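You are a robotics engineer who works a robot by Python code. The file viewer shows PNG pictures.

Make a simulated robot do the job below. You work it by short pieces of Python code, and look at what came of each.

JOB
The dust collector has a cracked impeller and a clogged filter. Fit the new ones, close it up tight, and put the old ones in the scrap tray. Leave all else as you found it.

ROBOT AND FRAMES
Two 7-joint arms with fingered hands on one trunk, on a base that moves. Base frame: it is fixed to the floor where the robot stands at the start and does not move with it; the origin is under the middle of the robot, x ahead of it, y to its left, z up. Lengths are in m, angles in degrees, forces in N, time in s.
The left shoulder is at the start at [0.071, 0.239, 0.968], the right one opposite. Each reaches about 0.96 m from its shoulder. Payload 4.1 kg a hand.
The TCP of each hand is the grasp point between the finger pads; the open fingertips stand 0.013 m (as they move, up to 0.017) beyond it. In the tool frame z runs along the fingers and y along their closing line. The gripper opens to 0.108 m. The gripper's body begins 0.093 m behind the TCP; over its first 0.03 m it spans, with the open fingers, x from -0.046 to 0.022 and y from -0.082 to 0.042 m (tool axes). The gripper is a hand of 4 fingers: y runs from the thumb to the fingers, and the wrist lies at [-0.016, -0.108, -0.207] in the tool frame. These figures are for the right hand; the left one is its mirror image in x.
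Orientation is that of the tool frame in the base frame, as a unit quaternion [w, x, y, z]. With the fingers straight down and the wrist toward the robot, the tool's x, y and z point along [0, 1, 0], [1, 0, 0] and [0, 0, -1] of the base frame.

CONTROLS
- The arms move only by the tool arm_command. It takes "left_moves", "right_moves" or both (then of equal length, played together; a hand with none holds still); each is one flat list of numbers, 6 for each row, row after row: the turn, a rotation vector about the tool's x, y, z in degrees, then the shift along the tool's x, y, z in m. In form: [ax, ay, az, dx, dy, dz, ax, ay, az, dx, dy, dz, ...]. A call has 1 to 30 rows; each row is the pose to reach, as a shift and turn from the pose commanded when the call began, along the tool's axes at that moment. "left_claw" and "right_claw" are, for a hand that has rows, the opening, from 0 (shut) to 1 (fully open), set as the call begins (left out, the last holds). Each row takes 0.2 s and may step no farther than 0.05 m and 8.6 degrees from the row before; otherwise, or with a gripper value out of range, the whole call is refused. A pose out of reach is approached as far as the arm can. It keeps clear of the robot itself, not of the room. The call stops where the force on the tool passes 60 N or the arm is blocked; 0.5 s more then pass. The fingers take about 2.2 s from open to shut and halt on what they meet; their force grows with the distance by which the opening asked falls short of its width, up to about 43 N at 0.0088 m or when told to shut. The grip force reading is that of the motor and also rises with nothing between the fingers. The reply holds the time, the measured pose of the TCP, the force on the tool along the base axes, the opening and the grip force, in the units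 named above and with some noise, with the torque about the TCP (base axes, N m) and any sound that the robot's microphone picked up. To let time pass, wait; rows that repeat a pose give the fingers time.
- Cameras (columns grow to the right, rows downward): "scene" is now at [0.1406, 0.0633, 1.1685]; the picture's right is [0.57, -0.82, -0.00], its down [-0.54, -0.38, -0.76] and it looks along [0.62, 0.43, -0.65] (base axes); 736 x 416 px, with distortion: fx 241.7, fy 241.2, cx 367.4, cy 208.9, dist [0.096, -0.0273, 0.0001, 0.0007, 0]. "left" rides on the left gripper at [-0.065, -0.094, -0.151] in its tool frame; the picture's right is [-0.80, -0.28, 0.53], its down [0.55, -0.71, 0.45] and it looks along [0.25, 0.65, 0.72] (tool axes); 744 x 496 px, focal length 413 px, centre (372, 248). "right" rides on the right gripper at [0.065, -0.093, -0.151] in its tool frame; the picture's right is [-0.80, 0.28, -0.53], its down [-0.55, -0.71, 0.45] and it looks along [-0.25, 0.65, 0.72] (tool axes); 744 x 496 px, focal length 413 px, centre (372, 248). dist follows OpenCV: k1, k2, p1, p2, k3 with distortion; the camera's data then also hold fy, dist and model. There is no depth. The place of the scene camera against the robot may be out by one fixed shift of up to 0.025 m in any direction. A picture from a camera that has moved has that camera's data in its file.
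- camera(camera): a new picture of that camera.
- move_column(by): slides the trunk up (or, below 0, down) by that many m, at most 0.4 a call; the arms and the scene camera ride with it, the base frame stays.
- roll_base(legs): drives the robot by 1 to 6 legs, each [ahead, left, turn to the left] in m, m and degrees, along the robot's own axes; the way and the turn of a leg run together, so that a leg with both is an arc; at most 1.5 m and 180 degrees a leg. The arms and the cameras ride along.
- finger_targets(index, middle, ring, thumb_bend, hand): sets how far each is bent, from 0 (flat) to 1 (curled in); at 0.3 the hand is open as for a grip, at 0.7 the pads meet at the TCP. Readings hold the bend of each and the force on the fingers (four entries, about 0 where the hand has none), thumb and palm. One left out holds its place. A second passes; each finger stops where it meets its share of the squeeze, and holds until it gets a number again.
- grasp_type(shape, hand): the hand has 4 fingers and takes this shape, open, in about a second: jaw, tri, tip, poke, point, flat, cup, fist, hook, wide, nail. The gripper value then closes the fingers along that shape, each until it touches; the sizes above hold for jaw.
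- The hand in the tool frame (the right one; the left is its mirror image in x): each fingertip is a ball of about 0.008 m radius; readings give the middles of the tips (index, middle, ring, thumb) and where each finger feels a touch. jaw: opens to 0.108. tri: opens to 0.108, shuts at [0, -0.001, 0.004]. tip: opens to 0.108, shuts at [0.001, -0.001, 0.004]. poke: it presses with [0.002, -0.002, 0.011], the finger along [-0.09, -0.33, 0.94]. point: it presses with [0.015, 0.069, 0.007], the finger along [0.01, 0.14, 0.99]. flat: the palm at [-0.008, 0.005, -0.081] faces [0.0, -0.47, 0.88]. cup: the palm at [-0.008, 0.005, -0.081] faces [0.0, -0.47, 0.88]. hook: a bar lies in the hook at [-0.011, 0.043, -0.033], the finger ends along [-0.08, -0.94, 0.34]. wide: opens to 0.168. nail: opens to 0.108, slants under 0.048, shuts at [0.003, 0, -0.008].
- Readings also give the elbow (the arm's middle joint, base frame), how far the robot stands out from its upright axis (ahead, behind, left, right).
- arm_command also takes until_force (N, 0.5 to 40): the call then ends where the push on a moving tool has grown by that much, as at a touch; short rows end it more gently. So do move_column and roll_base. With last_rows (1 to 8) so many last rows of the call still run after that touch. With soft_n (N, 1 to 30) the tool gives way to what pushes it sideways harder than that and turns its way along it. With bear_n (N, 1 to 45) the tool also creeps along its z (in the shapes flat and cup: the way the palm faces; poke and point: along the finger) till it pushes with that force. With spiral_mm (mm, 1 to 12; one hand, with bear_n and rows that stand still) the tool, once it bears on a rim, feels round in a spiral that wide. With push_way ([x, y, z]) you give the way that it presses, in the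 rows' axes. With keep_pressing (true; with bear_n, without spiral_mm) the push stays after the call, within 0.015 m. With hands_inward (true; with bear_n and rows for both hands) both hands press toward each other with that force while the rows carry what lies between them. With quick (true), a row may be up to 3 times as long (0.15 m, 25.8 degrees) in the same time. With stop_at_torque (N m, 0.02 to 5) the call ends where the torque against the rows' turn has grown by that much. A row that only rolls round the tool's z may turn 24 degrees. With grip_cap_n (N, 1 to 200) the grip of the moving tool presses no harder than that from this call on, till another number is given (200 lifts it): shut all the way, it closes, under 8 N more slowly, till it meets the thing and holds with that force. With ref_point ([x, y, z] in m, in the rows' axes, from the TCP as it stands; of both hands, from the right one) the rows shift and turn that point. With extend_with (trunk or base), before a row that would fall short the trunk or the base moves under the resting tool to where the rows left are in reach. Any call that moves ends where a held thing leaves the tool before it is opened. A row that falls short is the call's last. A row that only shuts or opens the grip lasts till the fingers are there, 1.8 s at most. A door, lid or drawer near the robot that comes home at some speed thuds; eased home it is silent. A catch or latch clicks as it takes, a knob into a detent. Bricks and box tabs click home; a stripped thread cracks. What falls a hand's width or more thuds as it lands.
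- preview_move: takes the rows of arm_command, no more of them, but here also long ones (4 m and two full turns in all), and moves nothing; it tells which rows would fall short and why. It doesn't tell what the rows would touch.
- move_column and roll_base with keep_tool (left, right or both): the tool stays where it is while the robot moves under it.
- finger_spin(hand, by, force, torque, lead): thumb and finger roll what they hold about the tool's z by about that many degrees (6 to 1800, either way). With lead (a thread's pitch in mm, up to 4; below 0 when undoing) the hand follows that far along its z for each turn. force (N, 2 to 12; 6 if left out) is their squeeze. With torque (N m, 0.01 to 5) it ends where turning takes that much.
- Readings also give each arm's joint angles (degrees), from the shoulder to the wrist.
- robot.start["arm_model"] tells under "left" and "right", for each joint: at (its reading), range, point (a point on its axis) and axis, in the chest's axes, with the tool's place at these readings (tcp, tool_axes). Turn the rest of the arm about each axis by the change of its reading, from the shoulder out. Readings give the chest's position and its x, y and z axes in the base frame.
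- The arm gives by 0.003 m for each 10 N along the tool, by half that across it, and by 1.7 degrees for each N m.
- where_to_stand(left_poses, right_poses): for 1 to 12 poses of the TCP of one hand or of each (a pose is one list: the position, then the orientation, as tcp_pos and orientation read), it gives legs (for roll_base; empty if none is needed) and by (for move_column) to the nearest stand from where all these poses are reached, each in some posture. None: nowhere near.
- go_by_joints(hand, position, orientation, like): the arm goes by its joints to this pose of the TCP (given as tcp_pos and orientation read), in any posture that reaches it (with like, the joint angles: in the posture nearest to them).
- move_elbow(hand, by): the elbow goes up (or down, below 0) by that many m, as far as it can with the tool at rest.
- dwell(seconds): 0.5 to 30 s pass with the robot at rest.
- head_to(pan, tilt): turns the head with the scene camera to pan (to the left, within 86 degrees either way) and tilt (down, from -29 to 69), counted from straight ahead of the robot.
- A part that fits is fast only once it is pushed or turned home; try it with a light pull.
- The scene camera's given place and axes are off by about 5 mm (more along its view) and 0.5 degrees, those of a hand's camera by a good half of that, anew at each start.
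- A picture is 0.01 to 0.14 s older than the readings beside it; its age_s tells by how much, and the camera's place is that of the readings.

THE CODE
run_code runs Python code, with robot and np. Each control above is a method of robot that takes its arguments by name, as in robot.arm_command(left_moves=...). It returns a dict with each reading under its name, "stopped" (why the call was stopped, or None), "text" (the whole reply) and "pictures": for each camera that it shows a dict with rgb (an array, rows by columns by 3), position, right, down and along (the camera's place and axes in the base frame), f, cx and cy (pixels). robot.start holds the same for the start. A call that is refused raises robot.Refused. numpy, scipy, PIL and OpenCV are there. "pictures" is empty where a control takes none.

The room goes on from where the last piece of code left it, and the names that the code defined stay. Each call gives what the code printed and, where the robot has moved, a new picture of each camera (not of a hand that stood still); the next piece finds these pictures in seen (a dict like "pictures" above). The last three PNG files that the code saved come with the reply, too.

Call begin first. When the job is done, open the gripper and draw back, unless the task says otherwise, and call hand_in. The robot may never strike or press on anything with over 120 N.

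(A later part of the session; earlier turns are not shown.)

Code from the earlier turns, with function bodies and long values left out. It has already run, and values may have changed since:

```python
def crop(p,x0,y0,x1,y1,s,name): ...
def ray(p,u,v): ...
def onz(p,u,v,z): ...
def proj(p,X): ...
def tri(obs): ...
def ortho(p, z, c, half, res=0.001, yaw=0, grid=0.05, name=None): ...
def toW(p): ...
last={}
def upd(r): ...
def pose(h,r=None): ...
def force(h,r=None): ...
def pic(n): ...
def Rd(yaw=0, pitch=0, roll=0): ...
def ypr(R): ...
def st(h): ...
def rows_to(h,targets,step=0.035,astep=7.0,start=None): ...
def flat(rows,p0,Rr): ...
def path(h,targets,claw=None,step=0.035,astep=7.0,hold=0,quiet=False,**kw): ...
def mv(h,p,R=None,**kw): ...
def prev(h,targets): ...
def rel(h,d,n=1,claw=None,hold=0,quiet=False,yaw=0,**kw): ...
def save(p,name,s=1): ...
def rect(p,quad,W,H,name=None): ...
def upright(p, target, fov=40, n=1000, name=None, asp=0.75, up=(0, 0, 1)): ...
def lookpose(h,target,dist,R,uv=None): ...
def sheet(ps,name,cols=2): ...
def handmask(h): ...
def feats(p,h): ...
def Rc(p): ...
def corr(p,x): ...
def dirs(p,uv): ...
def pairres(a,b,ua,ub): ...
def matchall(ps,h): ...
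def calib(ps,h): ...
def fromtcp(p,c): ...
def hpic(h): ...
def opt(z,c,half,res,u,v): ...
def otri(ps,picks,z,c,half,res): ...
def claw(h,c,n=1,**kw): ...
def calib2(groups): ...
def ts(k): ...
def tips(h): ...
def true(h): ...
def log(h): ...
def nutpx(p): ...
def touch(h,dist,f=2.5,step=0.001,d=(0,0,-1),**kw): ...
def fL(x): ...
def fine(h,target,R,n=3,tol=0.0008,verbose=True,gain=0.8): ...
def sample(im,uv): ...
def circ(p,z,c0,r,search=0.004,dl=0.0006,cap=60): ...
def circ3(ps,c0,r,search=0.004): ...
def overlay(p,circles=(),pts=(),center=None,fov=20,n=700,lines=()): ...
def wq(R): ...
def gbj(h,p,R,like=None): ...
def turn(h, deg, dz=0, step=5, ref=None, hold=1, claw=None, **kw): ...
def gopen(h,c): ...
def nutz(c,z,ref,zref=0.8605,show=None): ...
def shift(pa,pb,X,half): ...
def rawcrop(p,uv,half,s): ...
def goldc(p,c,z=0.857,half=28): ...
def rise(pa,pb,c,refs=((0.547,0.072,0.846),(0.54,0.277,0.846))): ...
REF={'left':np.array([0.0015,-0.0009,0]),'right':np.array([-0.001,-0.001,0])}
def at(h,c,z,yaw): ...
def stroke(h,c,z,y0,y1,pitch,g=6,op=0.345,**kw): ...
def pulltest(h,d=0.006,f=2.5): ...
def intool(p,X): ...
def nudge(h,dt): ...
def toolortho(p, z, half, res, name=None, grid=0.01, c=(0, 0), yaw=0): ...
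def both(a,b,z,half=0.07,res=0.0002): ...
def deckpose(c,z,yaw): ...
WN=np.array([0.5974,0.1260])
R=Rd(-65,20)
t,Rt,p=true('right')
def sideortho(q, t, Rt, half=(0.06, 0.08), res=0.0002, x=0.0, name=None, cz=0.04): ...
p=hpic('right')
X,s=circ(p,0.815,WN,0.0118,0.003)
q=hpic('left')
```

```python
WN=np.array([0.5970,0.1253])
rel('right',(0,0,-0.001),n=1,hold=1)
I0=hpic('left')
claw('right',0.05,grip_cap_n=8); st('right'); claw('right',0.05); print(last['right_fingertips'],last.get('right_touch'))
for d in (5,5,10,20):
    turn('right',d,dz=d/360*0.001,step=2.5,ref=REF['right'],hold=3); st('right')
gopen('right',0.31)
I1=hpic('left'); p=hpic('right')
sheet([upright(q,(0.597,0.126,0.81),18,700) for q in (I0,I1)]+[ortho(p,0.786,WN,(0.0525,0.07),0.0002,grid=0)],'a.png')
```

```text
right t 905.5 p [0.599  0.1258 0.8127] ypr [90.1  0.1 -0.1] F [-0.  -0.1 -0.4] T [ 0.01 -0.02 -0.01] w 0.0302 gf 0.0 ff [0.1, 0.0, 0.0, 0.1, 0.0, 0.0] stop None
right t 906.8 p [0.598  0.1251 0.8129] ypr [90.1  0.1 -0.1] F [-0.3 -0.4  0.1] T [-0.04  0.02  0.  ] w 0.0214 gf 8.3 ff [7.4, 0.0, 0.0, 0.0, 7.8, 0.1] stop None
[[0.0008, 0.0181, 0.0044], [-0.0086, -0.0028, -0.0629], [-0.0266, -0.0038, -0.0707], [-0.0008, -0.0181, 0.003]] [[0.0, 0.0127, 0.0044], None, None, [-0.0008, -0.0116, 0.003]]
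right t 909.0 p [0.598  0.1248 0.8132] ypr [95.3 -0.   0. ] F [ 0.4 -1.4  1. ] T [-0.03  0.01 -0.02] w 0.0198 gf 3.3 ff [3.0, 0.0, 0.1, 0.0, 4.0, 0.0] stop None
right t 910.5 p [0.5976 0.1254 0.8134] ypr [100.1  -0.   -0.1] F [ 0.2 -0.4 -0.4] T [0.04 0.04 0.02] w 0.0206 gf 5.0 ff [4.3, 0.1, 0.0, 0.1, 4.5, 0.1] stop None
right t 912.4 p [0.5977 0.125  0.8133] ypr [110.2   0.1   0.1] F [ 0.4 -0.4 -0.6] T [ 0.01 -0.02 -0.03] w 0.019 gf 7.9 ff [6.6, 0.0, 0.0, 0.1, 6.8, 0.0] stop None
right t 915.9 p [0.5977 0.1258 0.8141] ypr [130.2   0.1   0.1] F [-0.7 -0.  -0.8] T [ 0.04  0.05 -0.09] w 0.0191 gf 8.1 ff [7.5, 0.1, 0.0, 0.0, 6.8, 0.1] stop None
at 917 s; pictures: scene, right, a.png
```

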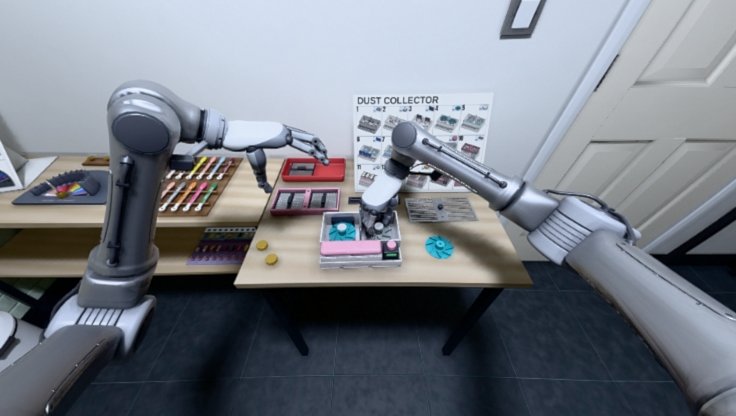

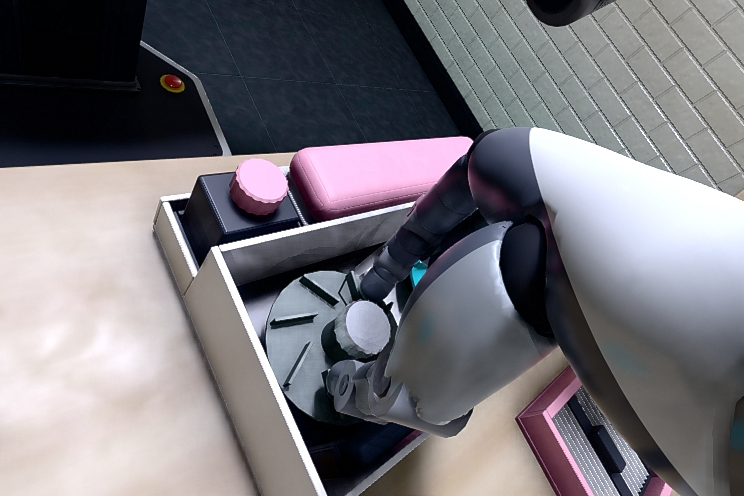

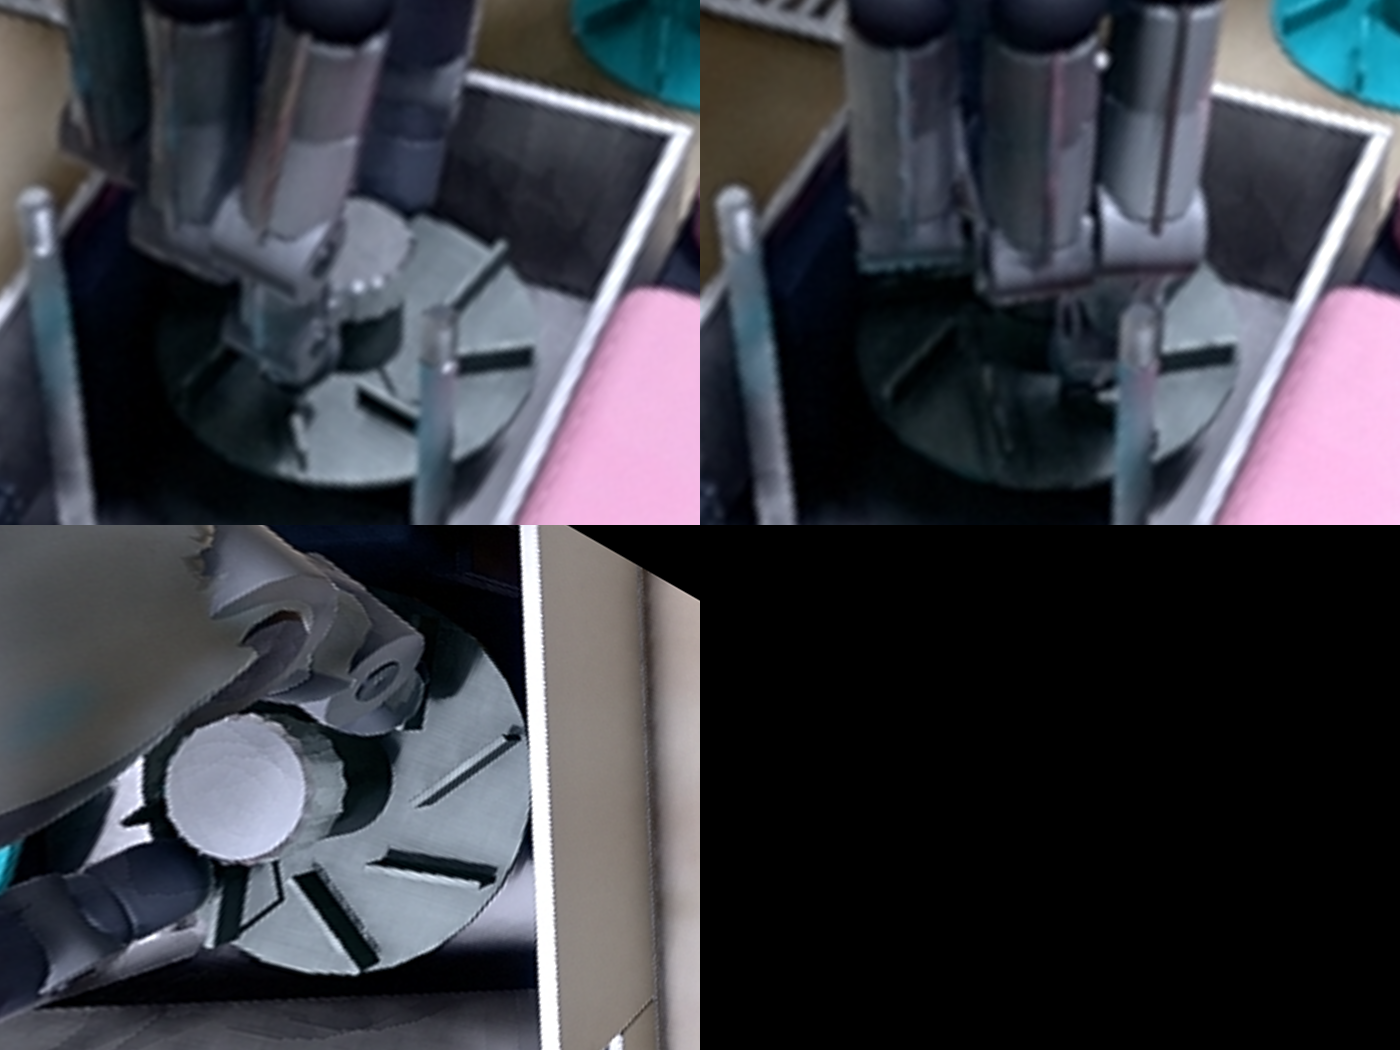

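```python
def stroke(h,c,z,y0,y1,pitch,g=6,op=0.345,cl=0.05,**kw):
    t,Rt,p=true(h); yaw=ypr(Rt)[0]
    d=(y0-yaw+180)%360-180
    if abs(d)>2: turn(h,d,step=7,ref=REF[h],hold=0)
    p=fine(h,*at(h,c,z,y0),n=2,tol=0.0016,verbose=False,gain=0.6); t0=p['ttrue']
    claw(h,cl,grip_cap_n=g); F0=force(h); w=last[h+'_grip_width']; tip=np.array(last[h+'_fingertips'])[[0,3]].mean(0)
    r=turn(h,y1-y0,dz=pitch*(y1-y0)/360,step=5,ref=REF[h],hold=3,**kw)
    F1=force(h); T=last[h+'_torque'][2]
    t,Rt,p=true(h)
    print(f"z0 {t0[2]:.4f} z1 {t[2]:.4f} yaw {ypr(Rt)[0]:.0f} w {w} {last[h+'_grip_width']} gf {last[h+'_gripper_force']} tipy {tip[1]*1000:.1f} F0 {F0.round(1)} F1 {F1.round(1)} Tz {T} {r['stopped'] or ''} {r.get('sound','')}")
    if op: gopen(h,op)
    return r
def wrise(p):
    a,s=circ(p,0.815,WN,0.0116,0.005); b,s2=circ(p,0.786,WN,0.0380,0.004)
    v=a-p['position']; u=v[:2]/np.linalg.norm(v[:2]); k=np.linalg.norm(v[:2])/abs(v[2])
    return round(float((a-b)[:2]@u/k*1000),2),a,b
print(wrise(p))
z=0.8132; WS=[p]
for i in range(8):
    stroke('right',WN,z,42,132,0.001,g=7,op=0.31); z+=0.00025
    p=hpic('right'); WS.append(p); print('    ',wrise(p))
_,a,b=wrise(p)
sheet([overlay(WS[0],[],center=np.r_[WN,0.805],fov=30),overlay(p,[(a,0.0116),(b,0.038)],center=np.r_[WN,0.805],fov=30)],'a.png'); print(last['right_joint angles'])
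```

```text
(-0.57, array([0.5992, 0.1264, 0.815 ]), array([0.5978, 0.1267, 0.786 ]))
z0 0.8125 z1 0.8152 yaw 132 w 0.02 0.0212 gf 7.5 tipy -1.4 F0 [-0.   0.4 -0.5] F1 [ 2.5 -1.2  4.2] Tz -0.41  
     (-2.14, array([0.5981, 0.1272, 0.815 ]), array([0.596 , 0.1286, 0.786 ]))
z0 0.8132 z1 0.8131 yaw 132 w 0.0212 0.0229 gf 7.4 tipy -0.2 F0 [ 0.2  1.4 -0.4] F1 [0.3 0.3 0.6] Tz -0.04  
     (-2.91, array([0.5984, 0.1253, 0.815 ]), array([0.5975, 0.1274, 0.786 ]))
z0 0.8140 z1 0.8148 yaw 132 w 0.0229 0.0212 gf 7.0 tipy -0.6 F0 [ 1.4  0.2 -0.8] F1 [-0.1  0.5  1. ] Tz -0.01  
     (-2.75, array([0.5964, 0.127 , 0.815 ]), array([0.5949, 0.1289, 0.786 ]))
z0 0.8147 z1 0.8141 yaw 132 w 0.0171 0.0157 gf 7.0 tipy -2.3 F0 [1.3 0.1 0.4] F1 [-0.1  1.6  0. ] Tz -0.05  
     (-2.52, array([0.5958, 0.1263, 0.815 ]), array([0.5947, 0.1281, 0.786 ]))
z0 0.8137 z1 0.8141 yaw 132 w 0.0173 0.0167 gf 7.4 tipy -1.7 F0 [ 0.9  0.4 -0.1] F1 [ 0.5  1.1 -0.1] Tz 0.0  
     (-2.45, array([0.5972, 0.1262, 0.815 ]), array([0.596 , 0.1279, 0.786 ]))
z0 0.8141 z1 0.8142 yaw 132 w 0.0211 0.0211 gf 7.4 tipy -0.9 F0 [-0.1 -0.2 -0.5] F1 [-0.1 -0.4 -0.1] Tz -0.05  
     (-1.56, array([0.5965, 0.127 , 0.815 ]), array([0.5944, 0.1279, 0.786 ]))
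z0 0.8138 z1 0.8143 yaw 132 w 0.0201 0.0206 gf 6.7 tipy -0.3 F0 [ 0.2 -0.4  0. ] F1 [-0.3  0.5  0.2] Tz 0.01  
     (-1.55, array([0.597 , 0.1278, 0.815 ]), array([0.5956, 0.1288, 0.786 ]))
z0 0.8138 z1 0.8147 yaw 132 w 0.0198 0.0194 gf 6.9 tipy -0.9 F0 [0.4 0.2 0.4] F1 [ 0.4  1.  -0.9] Tz -0.03  
     (-1.45, array([0.5978, 0.1275, 0.815 ]), array([0.5967, 0.1284, 0.786 ]))
[65.6, 31.8, -58.1, 85.1, 105.7, -83.7, -71.3]
at 1006 s; pictures: scene, a.png
```

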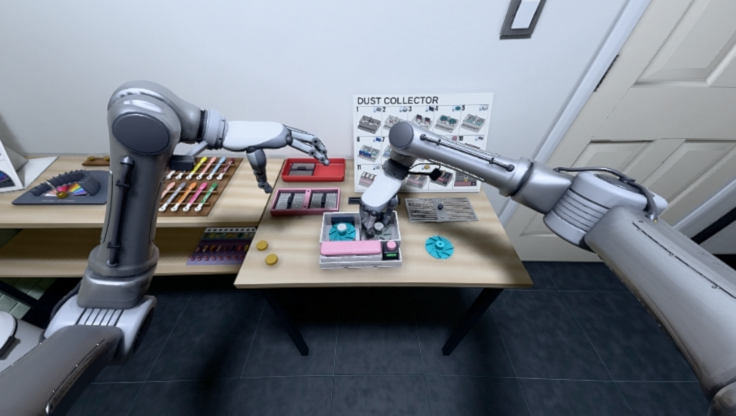

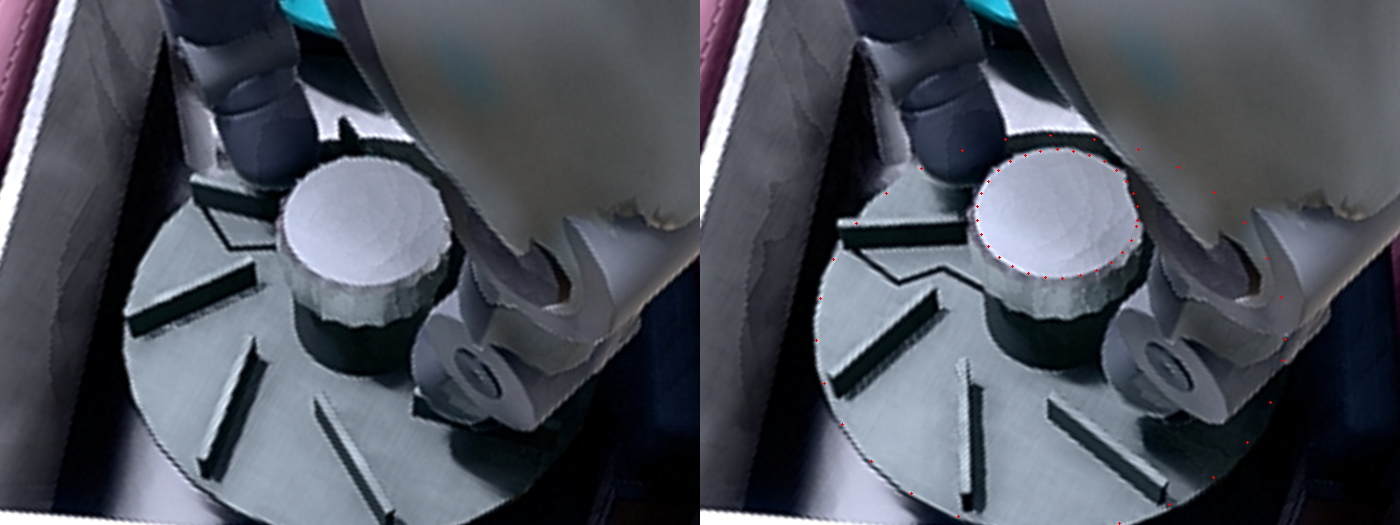

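```python
def pull2(h,d=0.002):
    t0=true(h)[0]; rel(h,(0,0,d),n=3,hold=3,quiet=True); F=force(h); t1=true(h)[0]
    print('   pull',round((t1-t0)[2]*1000,1),'F',F.round(1),'w',last[h+'_grip_width'],'gf',last[h+'_gripper_force'],[x[2] for x in (last.get(h+'_touch') or []) if x])
    return F[2]>-1.2
z=0.8148
for i in range(8):
    stroke('right',WN,z,40,128,0.001,g=7,op=None); z+=0.0002
    if i>=2 and pull2('right') and pull2('right'): break
    gopen('right',0.31)
    p=hpic('right'); WS.append(p); print('    ',wrise(p))
p=hpic('right'); q=hpic('left')
sheet([overlay(p,[],center=np.r_[WN,0.81],fov=30),upright(q,(0.597,0.126,0.815),18,700)],'a.png'); print(last['right_joint angles'])
```

```text
z0 0.8141 z1 0.8154 yaw 128 w 0.0213 0.021 gf 6.7 tipy -0.4 F0 [ 0.1 -0.4 -0.1] F1 [-0.3  0.8  1.4] Tz -0.01  
     (-0.74, array([0.597 , 0.1278, 0.815 ]), array([0.596 , 0.1283, 0.786 ]))
z0 0.8139 z1 0.8156 yaw 128 w 0.0199 0.0203 gf 6.7 tipy -1.1 F0 [0.8 0.6 0.5] F1 [-0.9  1.  -0.3] Tz -0.02  
     (-0.9, array([0.5975, 0.1287, 0.815 ]), array([0.5952, 0.1293, 0.786 ]))
z0 0.8143 z1 0.8155 yaw 128 w 0.0203 0.0168 gf 6.6 tipy -1.6 F0 [ 0.5 -0.   0.1] F1 [1.3 0.6 0. ] Tz -0.01  
   pull 1.1 F [-0.4  1.3 -0.9] w 0.0168 gf 7.0 [0.0054, 0.0024]
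   pull 1.7 F [ 0.1  0.4 -1.3] w 0.0168 gf 7.0 [0.0054, 0.0029]
     (-0.53, array([0.5973, 0.1273, 0.815 ]), array([0.5961, 0.1277, 0.786 ]))
z0 0.8150 z1 0.8147 yaw 128 w 0.0217 0.0201 gf 6.8 tipy -0.2 F0 [0.8 0.5 0.1] F1 [-0.2  0.6  0.1] Tz 0.0  
   pull 1.8 F [-0.4  0.2 -0.9] w 0.0201 gf 7.0 [0.0048, 0.0021]
   pull 2.5 F [-0.3  0.3 -1. ] w 0.02 gf 7.3 [0.0038, 0.002]
[69.7, 35.1, -65.4, 86.9, 110.5, -75.9, -69.1]
at 1053 s; pictures: scene, right, a.png
```

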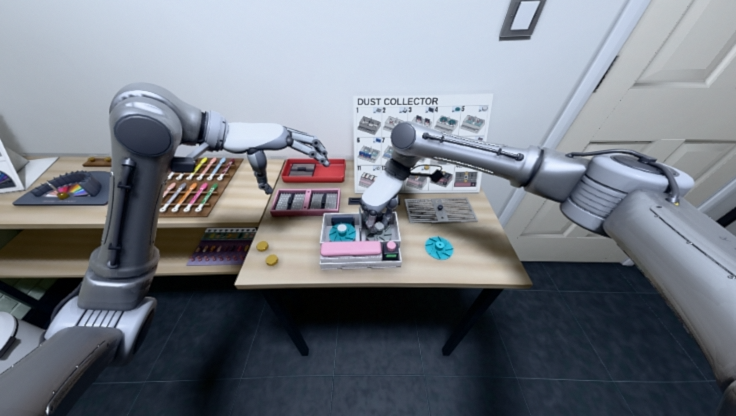

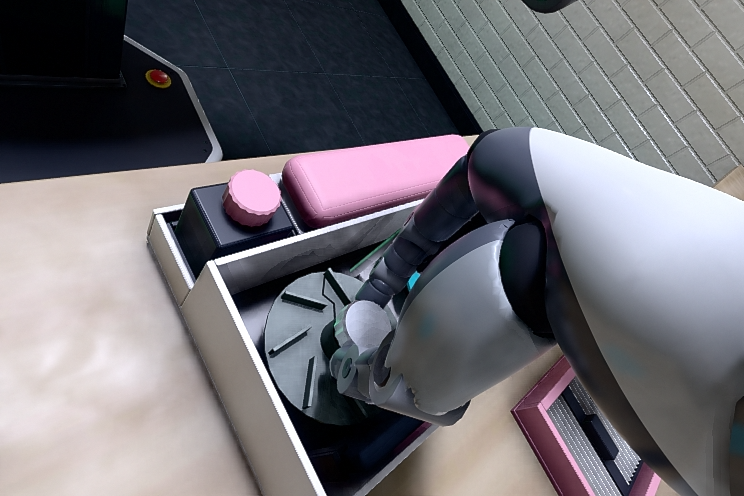

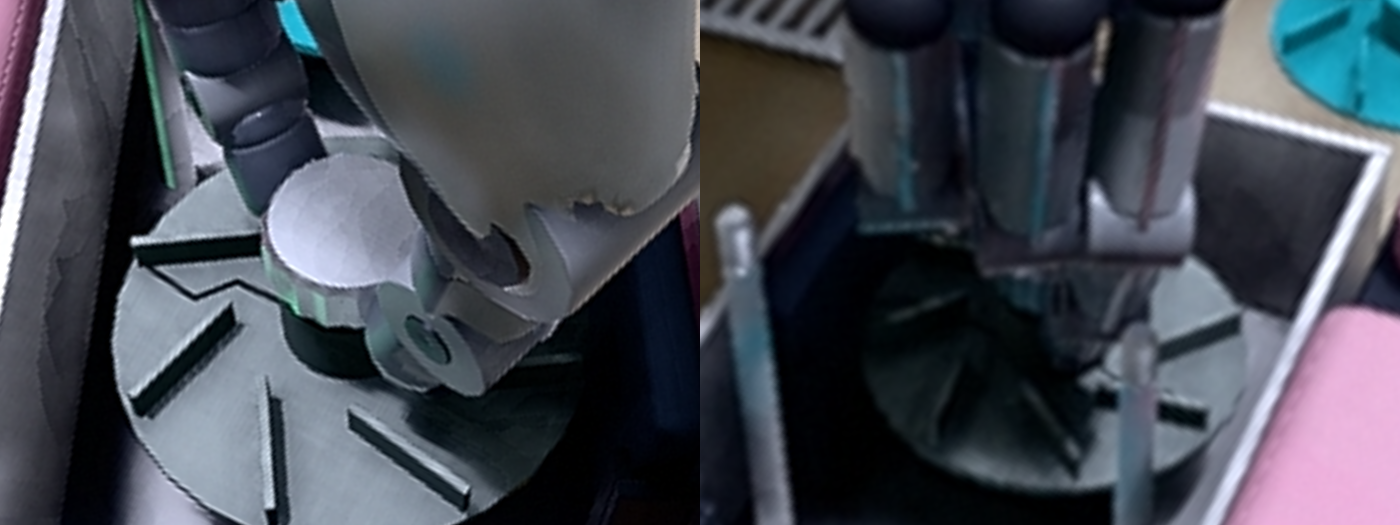

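```python
print(wrise(p),wrise(WS[-1]),p['ttrue'],WS[-1]['ttrue'])
upd(robot.dwell(seconds=2)); st('right')
sheet([rawcrop(x,proj(q,np.r_[WN,0.80]),60,6) for x in (I1,q)],'a.png')
```

```text
(1.4, array([0.5956, 0.1292, 0.815 ]), array([0.5956, 0.1282, 0.786 ])) (-0.53, array([0.5973, 0.1273, 0.815 ]), array([0.5961, 0.1277, 0.786 ])) [0.5966 0.1248 0.819 ] [0.5965 0.1246 0.8186]
right t 1054.8 p [0.5968 0.1251 0.8195] ypr [128.   -0.5   0. ] F [-0.3  0.8 -0.8] T [-0.    0.02  0.  ] w 0.02 gf 7.1 ff [5.3, 0.0, 0.1, 0.0, 5.3, 0.1] stop None
at 1055 s; pictures: scene, a.png
```

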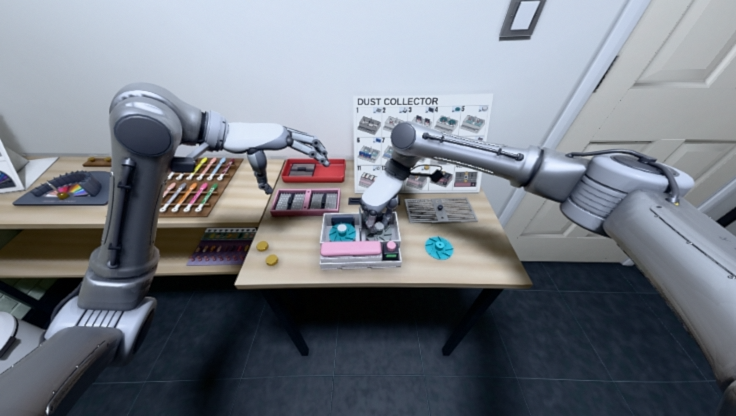

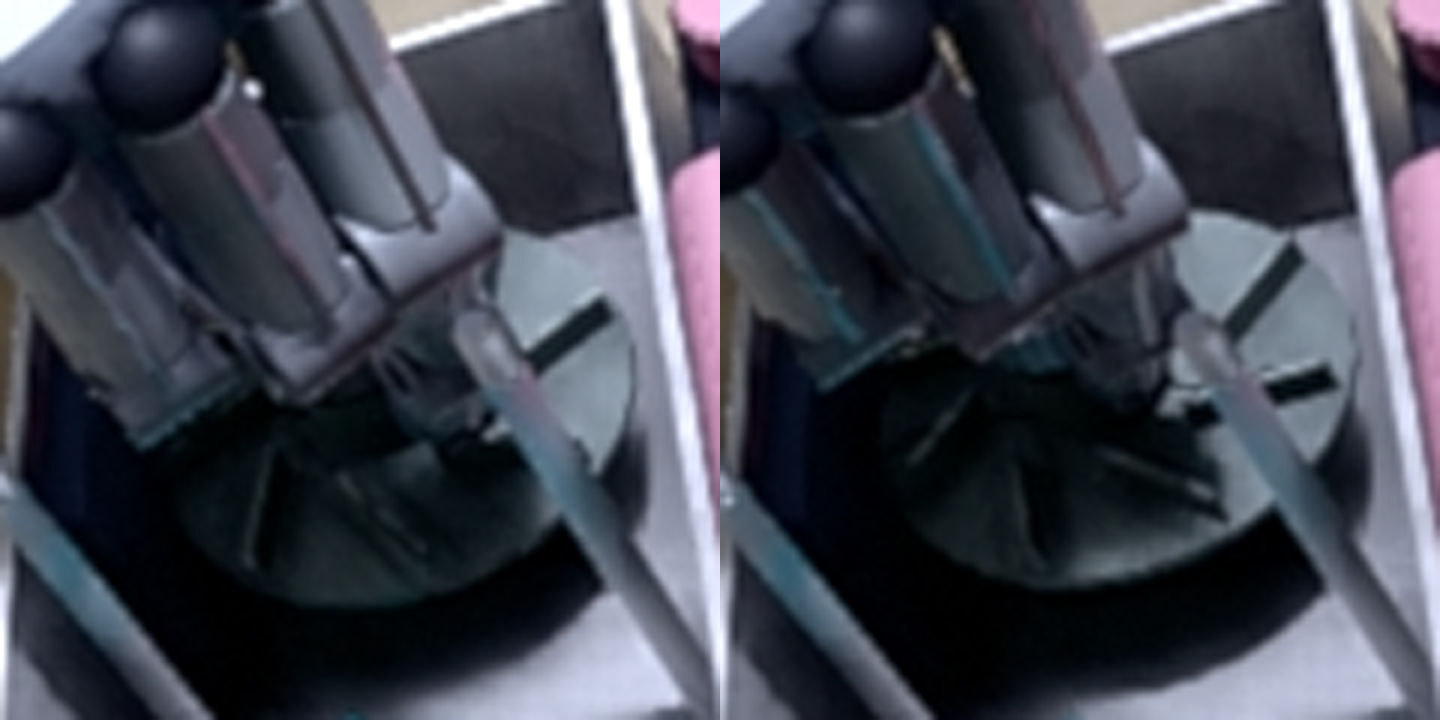

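```python
for i in range(3):
    rel('right',(0,0,-0.0018),n=3,hold=3)
    if force('right')[2]>0.8: break
gopen('right',0.31)
q2=hpic('left'); p=hpic('right'); print(wrise(p),p['ttrue'])
u_=proj(q,np.r_[WN,0.80])
sheet([rawcrop(x,u_,60,6) for x in (I1,q2)],'a.png')
```

```text
right t 1056.5 p [0.5983 0.1245 0.8173] ypr [128.   -0.5   0. ] F [-0.7  0.7 -0.8] T [ 0.05  0.01 -0.04] w 0.0218 gf 6.9 ff [5.6, 0.1, 0.1, 0.0, 5.2, 0.0] stop None
right t 1058.2 p [0.5967 0.1245 0.8149] ypr [128.   -0.5   0. ] F [ 0.   1.3 -1. ] T [ 0.02  0.01 -0.03] w 0.0207 gf 6.9 ff [5.6, 0.0, 0.0, 0.1, 5.2, 0.0] stop None
right t 1059.9 p [0.5975 0.1257 0.8147] ypr [128.   -0.5   0. ] F [0.6 1.6 1.7] T [ 0.03 -0.    0.01] w 0.0207 gf 6.6 ff [6.0, 0.0, 0.0, 0.0, 5.2, 0.0] stop None
(0.91, array([0.5972, 0.128 , 0.815 ]), array([0.596 , 0.1272, 0.786 ])) [0.5966 0.1243 0.8142]
at 1061 s; pictures: scene, right, a.png
```

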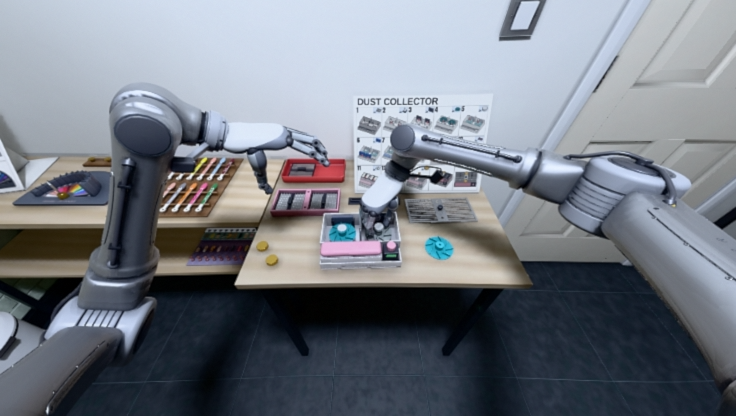

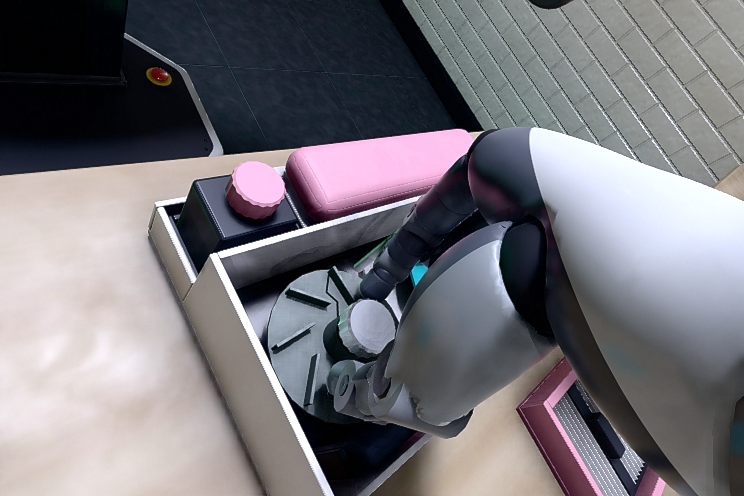

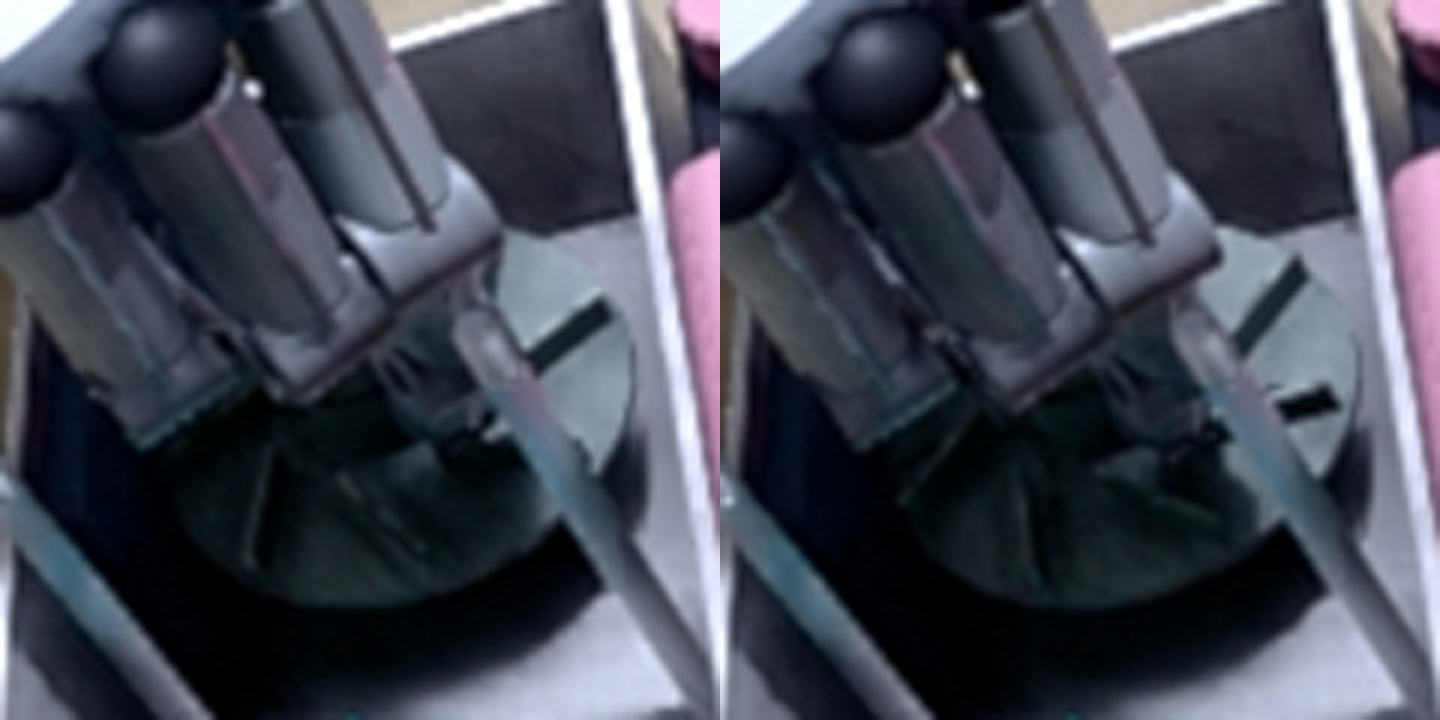

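```python
z=0.8152
for i in range(7):
    stroke('right',WN,z,40,128,0.001,g=7,op=0.31 if i<6 else None); z+=0.0002
    if i<6: p=hpic('right'); WS.append(p); print('    ',wrise(p))
rel('right',(0,0,0.003),n=3,hold=2); upd(robot.dwell(seconds=2)); st('right')
q2=hpic('left'); p=hpic('right'); print(wrise(p),p['ttrue'])
sheet([rawcrop(x,u_,60,6) for x in (I1,q2)],'a.png')
sheet([overlay(x,[],center=np.r_[WN,0.81],fov=30) for x in (WS[-1],p)],'b.png')
```

```text
z0 0.8149 z1 0.8146 yaw 128 w 0.0204 0.0207 gf 7.2 tipy -1.3 F0 [ 1.3 -0.2 -0.5] F1 [ 0.3 -0.5  0.9] Tz -0.03  
     (1.46, array([0.5973, 0.1283, 0.815 ]), array([0.596 , 0.1271, 0.786 ]))
z0 0.8153 z1 0.8158 yaw 128 w 0.0189 0.0183 gf 7.1 tipy -0.4 F0 [-0.3  0.7 -0.2] F1 [-0.6  0.7 -1. ] Tz -0.01  
     (0.97, array([0.597 , 0.1283, 0.815 ]), array([0.5953, 0.1274, 0.786 ]))
z0 0.8150 z1 0.8159 yaw 128 w 0.0178 0.0197 gf 6.8 tipy -1.4 F0 [0.  0.5 0.2] F1 [-0.7 -0.1  0.5] Tz 0.02  
     (-0.13, array([0.5967, 0.1278, 0.815 ]), array([0.595 , 0.1278, 0.786 ]))
z0 0.8152 z1 0.8151 yaw 128 w 0.0163 0.0199 gf 6.4 tipy -0.4 F0 [-0.6  0.8  0.4] F1 [-0.1  0.6  0.8] Tz 0.0  
     (-0.47, array([0.5976, 0.1276, 0.815 ]), array([0.5966, 0.1279, 0.786 ]))
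z0 0.8153 z1 0.8153 yaw 128 w 0.0199 0.0205 gf 6.9 tipy -1.1 F0 [ 0.   0.5 -0.4] F1 [0.1 0.7 0.2] Tz 0.01  
     (-0.49, array([0.5965, 0.1273, 0.815 ]), array([0.5942, 0.1276, 0.786 ]))
z0 0.8153 z1 0.8163 yaw 128 w 0.0186 0.0189 gf 7.4 tipy -1.4 F0 [-0.6  0.5 -1.1] F1 [0.1 0.7 0.9] Tz 0.01  
     (1.76, array([0.5984, 0.1281, 0.815 ]), array([0.5966, 0.1267, 0.786 ]))
z0 0.8156 z1 0.8157 yaw 128 w 0.0179 0.0194 gf 7.2 tipy -0.9 F0 [-0.1  0.  -0.4] F1 [ 0.4 -1.1  0.2] Tz 0.01  
right t 1136.1 p [0.5974 0.1259 0.8167] ypr [127.8   0.1   0.2] F [-0.3  0.3  0.8] T [-0.04 -0.02  0.  ] w 0.018 gf 6.9 ff [5.7, 0.0, 0.0, 0.0, 5.8, 0.1] stop None
right t 1138.1 p [0.5974 0.1259 0.8166] ypr [127.8   0.1   0.2] F [ 0.1 -1.2  0.8] T [-0.02 -0.02 -0.02] w 0.0181 gf 7.0 ff [5.6, 0.0, 0.1, 0.0, 5.6, 0.1] stop None
(-4.86, array([0.5982, 0.125 , 0.815 ]), array([0.5975, 0.1284, 0.786 ])) [0.5972 0.1261 0.8186]
at 1138 s; pictures: scene, right, a.png, b.png
```

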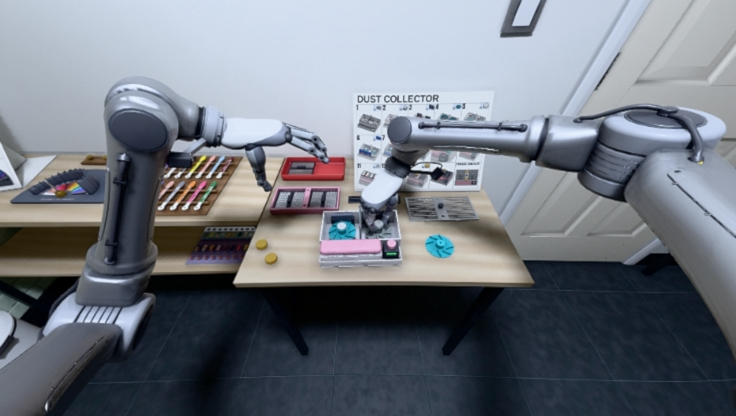

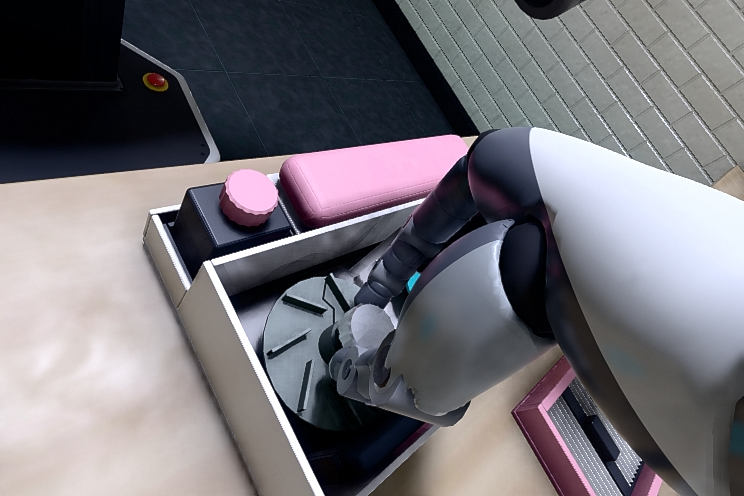

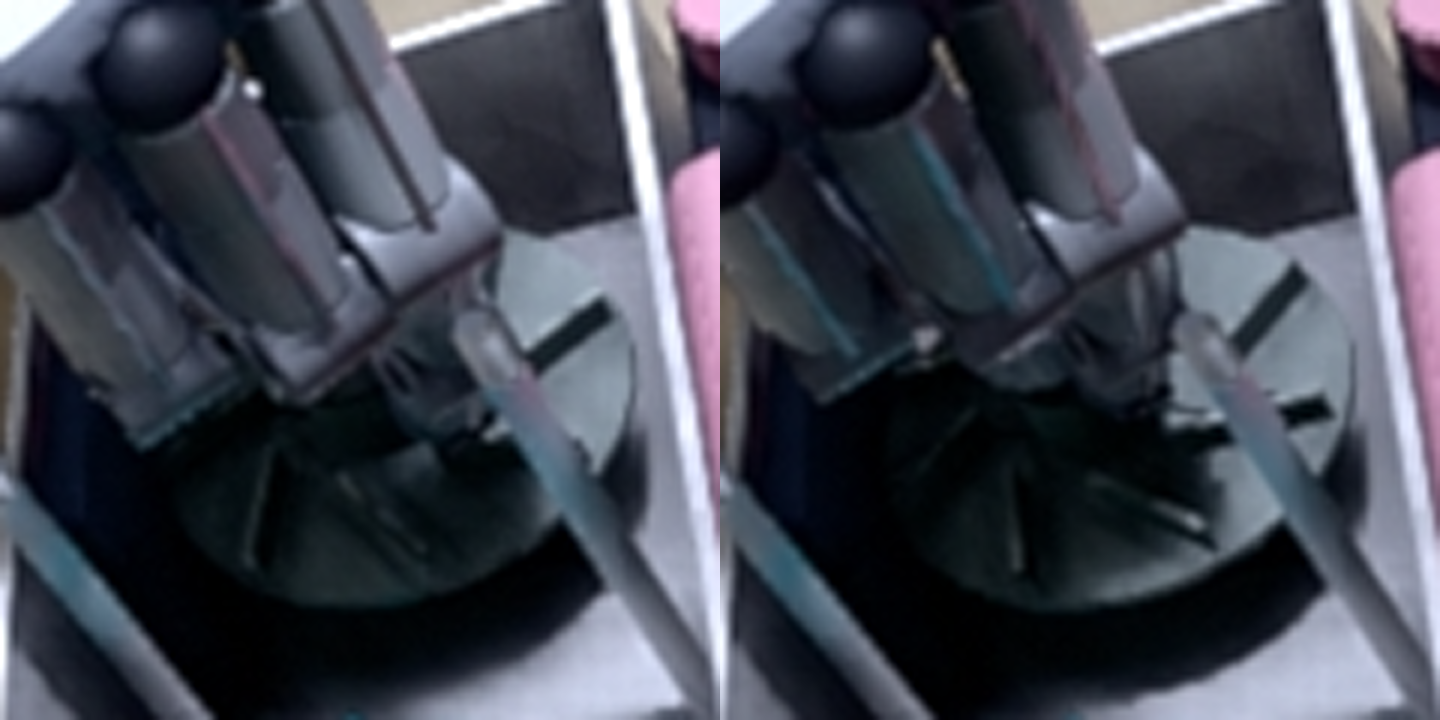

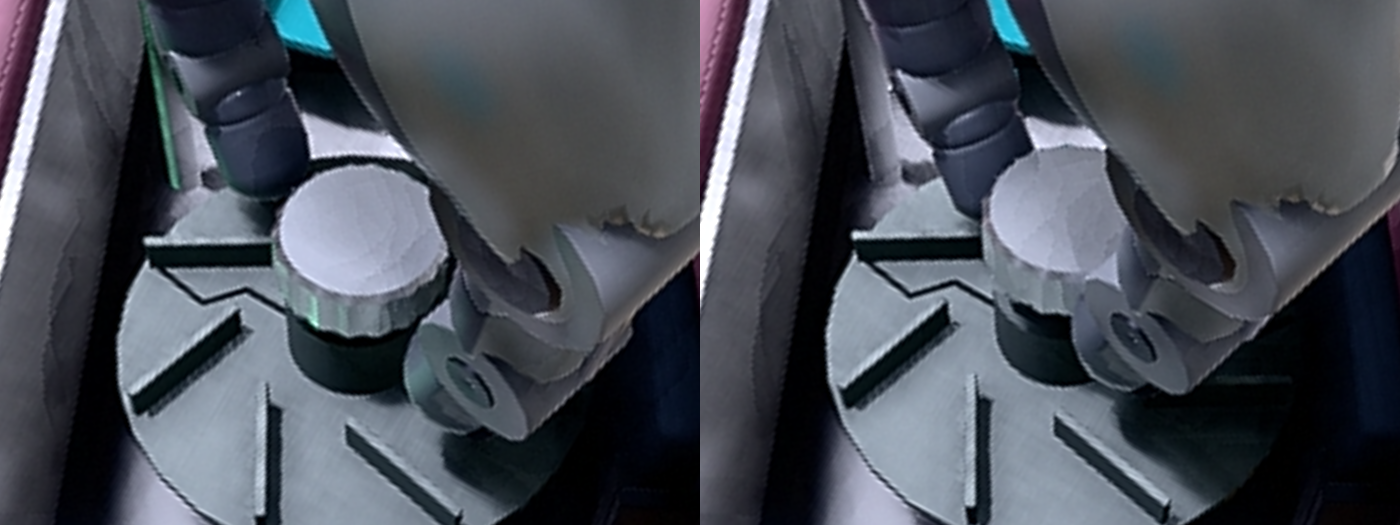

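```python
rel('right',(0,0,0.012),n=12,hold=1)
q2=hpic('left'); p=hpic('right'); im0=overlay(p,[],center=np.r_[WN,0.81],fov=30); print(last['right_fingertips'],last.get('right_touch'))
rel('right',(0,0,0.05),n=12)
path('right',[((0.597,0.125,0.90),Rd(110)),((0.55,-0.15,0.90),Rd(70)),((0.55,-0.15,0.795),Rd(70))],step=0.015,astep=3,hold=1)
touch('right',0.028,2.0)
t,Rt,p=true('right'); print(t,last['right_joint angles'])
sheet([im0,overlay(p,[],center=t,fov=30)],'b.png')
```

```text
right t 1141.2 p [0.5967 0.1264 0.8291] ypr [127.8  -0.    0.2] F [-0.   0.7  0.5] T [0.   0.   0.01] w 0.02 gf 7.2 ff [6.2, 0.0, 0.1, 0.0, 6.1, 0.1] stop None
[[0.0014, 0.0145, 0.0039], [-0.0091, -0.0025, -0.0635], [-0.0268, -0.0046, -0.0711], [-0.001, -0.0196, 0.0022]] [[0.0004, 0.0105, 0.0035], None, None, [-0.0016, -0.0127, 0.0024]]
right t 1144.1 p [0.5971 0.1264 0.8801] ypr [127.8  -0.    0.2] F [0.2 0.  0.3] T [-0.01 -0.01  0.02] w 0.0197 gf 7.3 ff [6.5, 0.0, 0.0, 0.1, 6.5, 0.0] stop None
right t 1152.5 p [ 0.5505 -0.1507  0.7943] ypr [70.1  0.5 -0. ] F [-0.5  0.6  0.2] T [-0.01  0.    0.01] w 0.019 gf 6.7 ff [6.4, 0.1, 0.0, 0.1, 6.4, 0.0] stop None
right t 1157.8 p [ 0.5502 -0.1516  0.7744] ypr [70.1  0.5 -0. ] F [0.1 0.4 0.6] T [-0.03 -0.03  0.  ] w 0.0196 gf 7.0 ff [6.5, 0.0, 0.0, 0.0, 5.8, 0.0] stop stopped in row 24 (right hand): the force on the tool changed by as much as was asked; the commanded pose now lies on the row's line, as far along as the tool got
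[ 0.5491 -0.1517  0.7743] [67.7, 78.9, -92.3, 114.6, 106.4, -26.9, -37.2]
at 1158 s; pictures: scene, right, b.png
```

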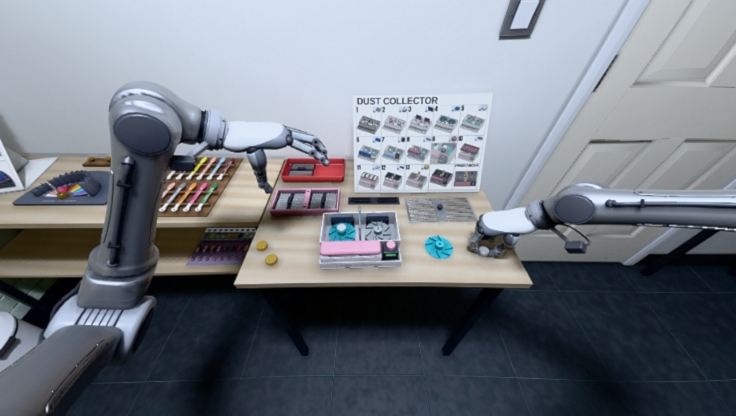

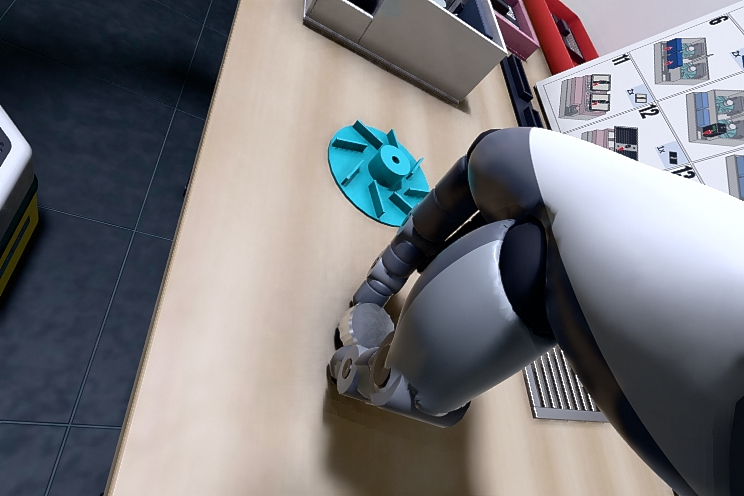

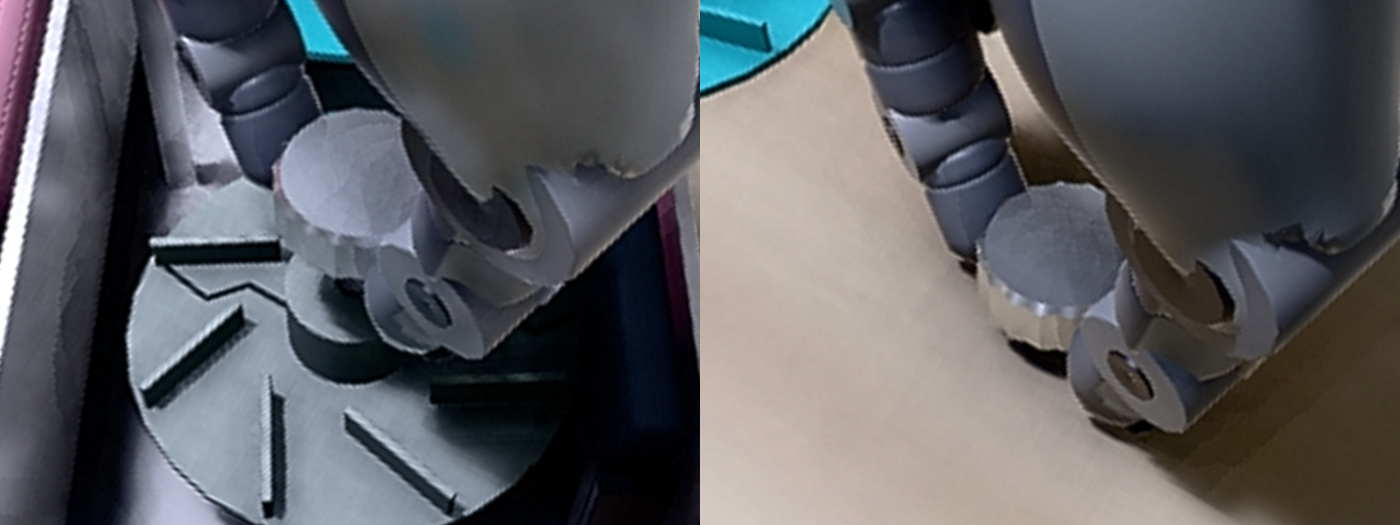

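```python
claw('right',0.25,grip_cap_n=200); upd(robot.dwell(seconds=0.5)); gopen('right',0.31)
rel('right',(0,0,0.03),n=5)
p=hpic('right'); WT0=p; im0=overlay(p,[],center=(0.55,-0.151,0.77),fov=25)
mv('right',(0.56,-0.10,1.0),Rd(50))
gbj('right',(0.56,-0.10,1.0),Rd(50),like=[45,55,-30,120,80,-80,20])
VI=[]
for tg,y,pt,d in [((0.56,-0.08,0.77),40,-15,0.24),((0.56,-0.08,0.77),80,15,0.24),((0.597,0.126,0.80),60,-15,0.24),((0.597,0.126,0.80),85,10,0.24)]:
    R=Rd(y,pt); t=lookpose('right',tg,d,R,uv=(200,300)); print(t)
    if t[2]<0.87 and tg[1]>0: t[2]=0.875
    if tg[1]>0 and len(VI)==2: mv('right',(0.6,0.0,0.93),R)
    mv('right',t,R,hold=3); VI.append(hpic('right'))
sheet(VI,'a.png'); save(im0,'b.png')
```

```text
right t 1162.0 p [ 0.5495 -0.15    0.8035] ypr [70.   0.5 -0.1] F [ 0.3 -0.   0.7] T [-0.   -0.01 -0.01] w 0.0349 gf 0.0 ff [0.0, 0.1, 0.0, 0.0, 0.0, 0.0] stop None
right t 1163.8 p [ 0.5613 -0.0997  1.0001] ypr [50.1 -0.1  0.2] F [ 0.1 -0.5 -0.1] T [-0.04 -0.01 -0.01] w 0.0349 gf 0.0 ff [0.1, 0.0, 0.0, 0.0, 0.1, 0.1] stop None
right t 1166.0 p [ 0.5602 -0.0993  0.9999] ypr [49.8  0.1  0. ] F [ 0.2 -0.5  0. ] T [ 0.04  0.01 -0.02] w 0.0349 gf 0.1 ff [0.0, 0.0, 0.0, 0.0, 0.0, 0.0] stop None
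[41.6, 67.5, -20.7, 128.5, 83.9, -77.3, 11.7]
[ 0.6133 -0.1229  0.8368]
right t 1168.5 p [ 0.6124 -0.1238  0.8366] ypr [ 40.4 -15.1  -0.1] F [-0.9  0.4 -0.3] T [-0.01 -0.01 -0.02] w 0.0349 gf 0.0 ff [0.1, 0.0, 0.0, 0.1, 0.0, 0.0] stop None
[ 0.6223 -0.1133  0.8345]
right t 1170.8 p [ 0.6233 -0.1134  0.8358] ypr [79.8 15.1 -0.3] F [-0.4  0.3 -0.3] T [0.   0.01 0.01] w 0.0349 gf 0.1 ff [0.0, 0.1, 0.1, 0.1, 0.1, 0.0] stop None
[0.6617 0.1039 0.8668]
right t 1172.7 p [ 0.5986 -0.0001  0.9303] ypr [ 59.9 -15.3   0.2] F [-0.6 -0.3 -0.3] T [-0.   -0.03  0.  ] w 0.0349 gf 0.0 ff [0.0, 0.0, 0.0, 0.1, 0.0, 0.0] stop None
right t 1174.9 p [0.6631 0.1016 0.8741] ypr [ 60.  -15.    0.2] F [0.5 0.3 0.7] T [ 0.03 -0.   -0.04] w 0.0349 gf 0.1 ff [0.0, 0.0, 0.0, 0.0, 0.1, 0.0] stop None
[0.6624 0.104  0.8662]
right t 1176.8 p [0.6618 0.1063 0.8751] ypr [85.4 10.2  0. ] F [-0.5 -0.1  0. ] T [0.02 0.04 0.  ] w 0.0349 gf 0.0 ff [0.1, 0.0, 0.1, 0.1, 0.0, 0.1] stop None
at 1177 s; pictures: scene, right, a.png, b.png
```

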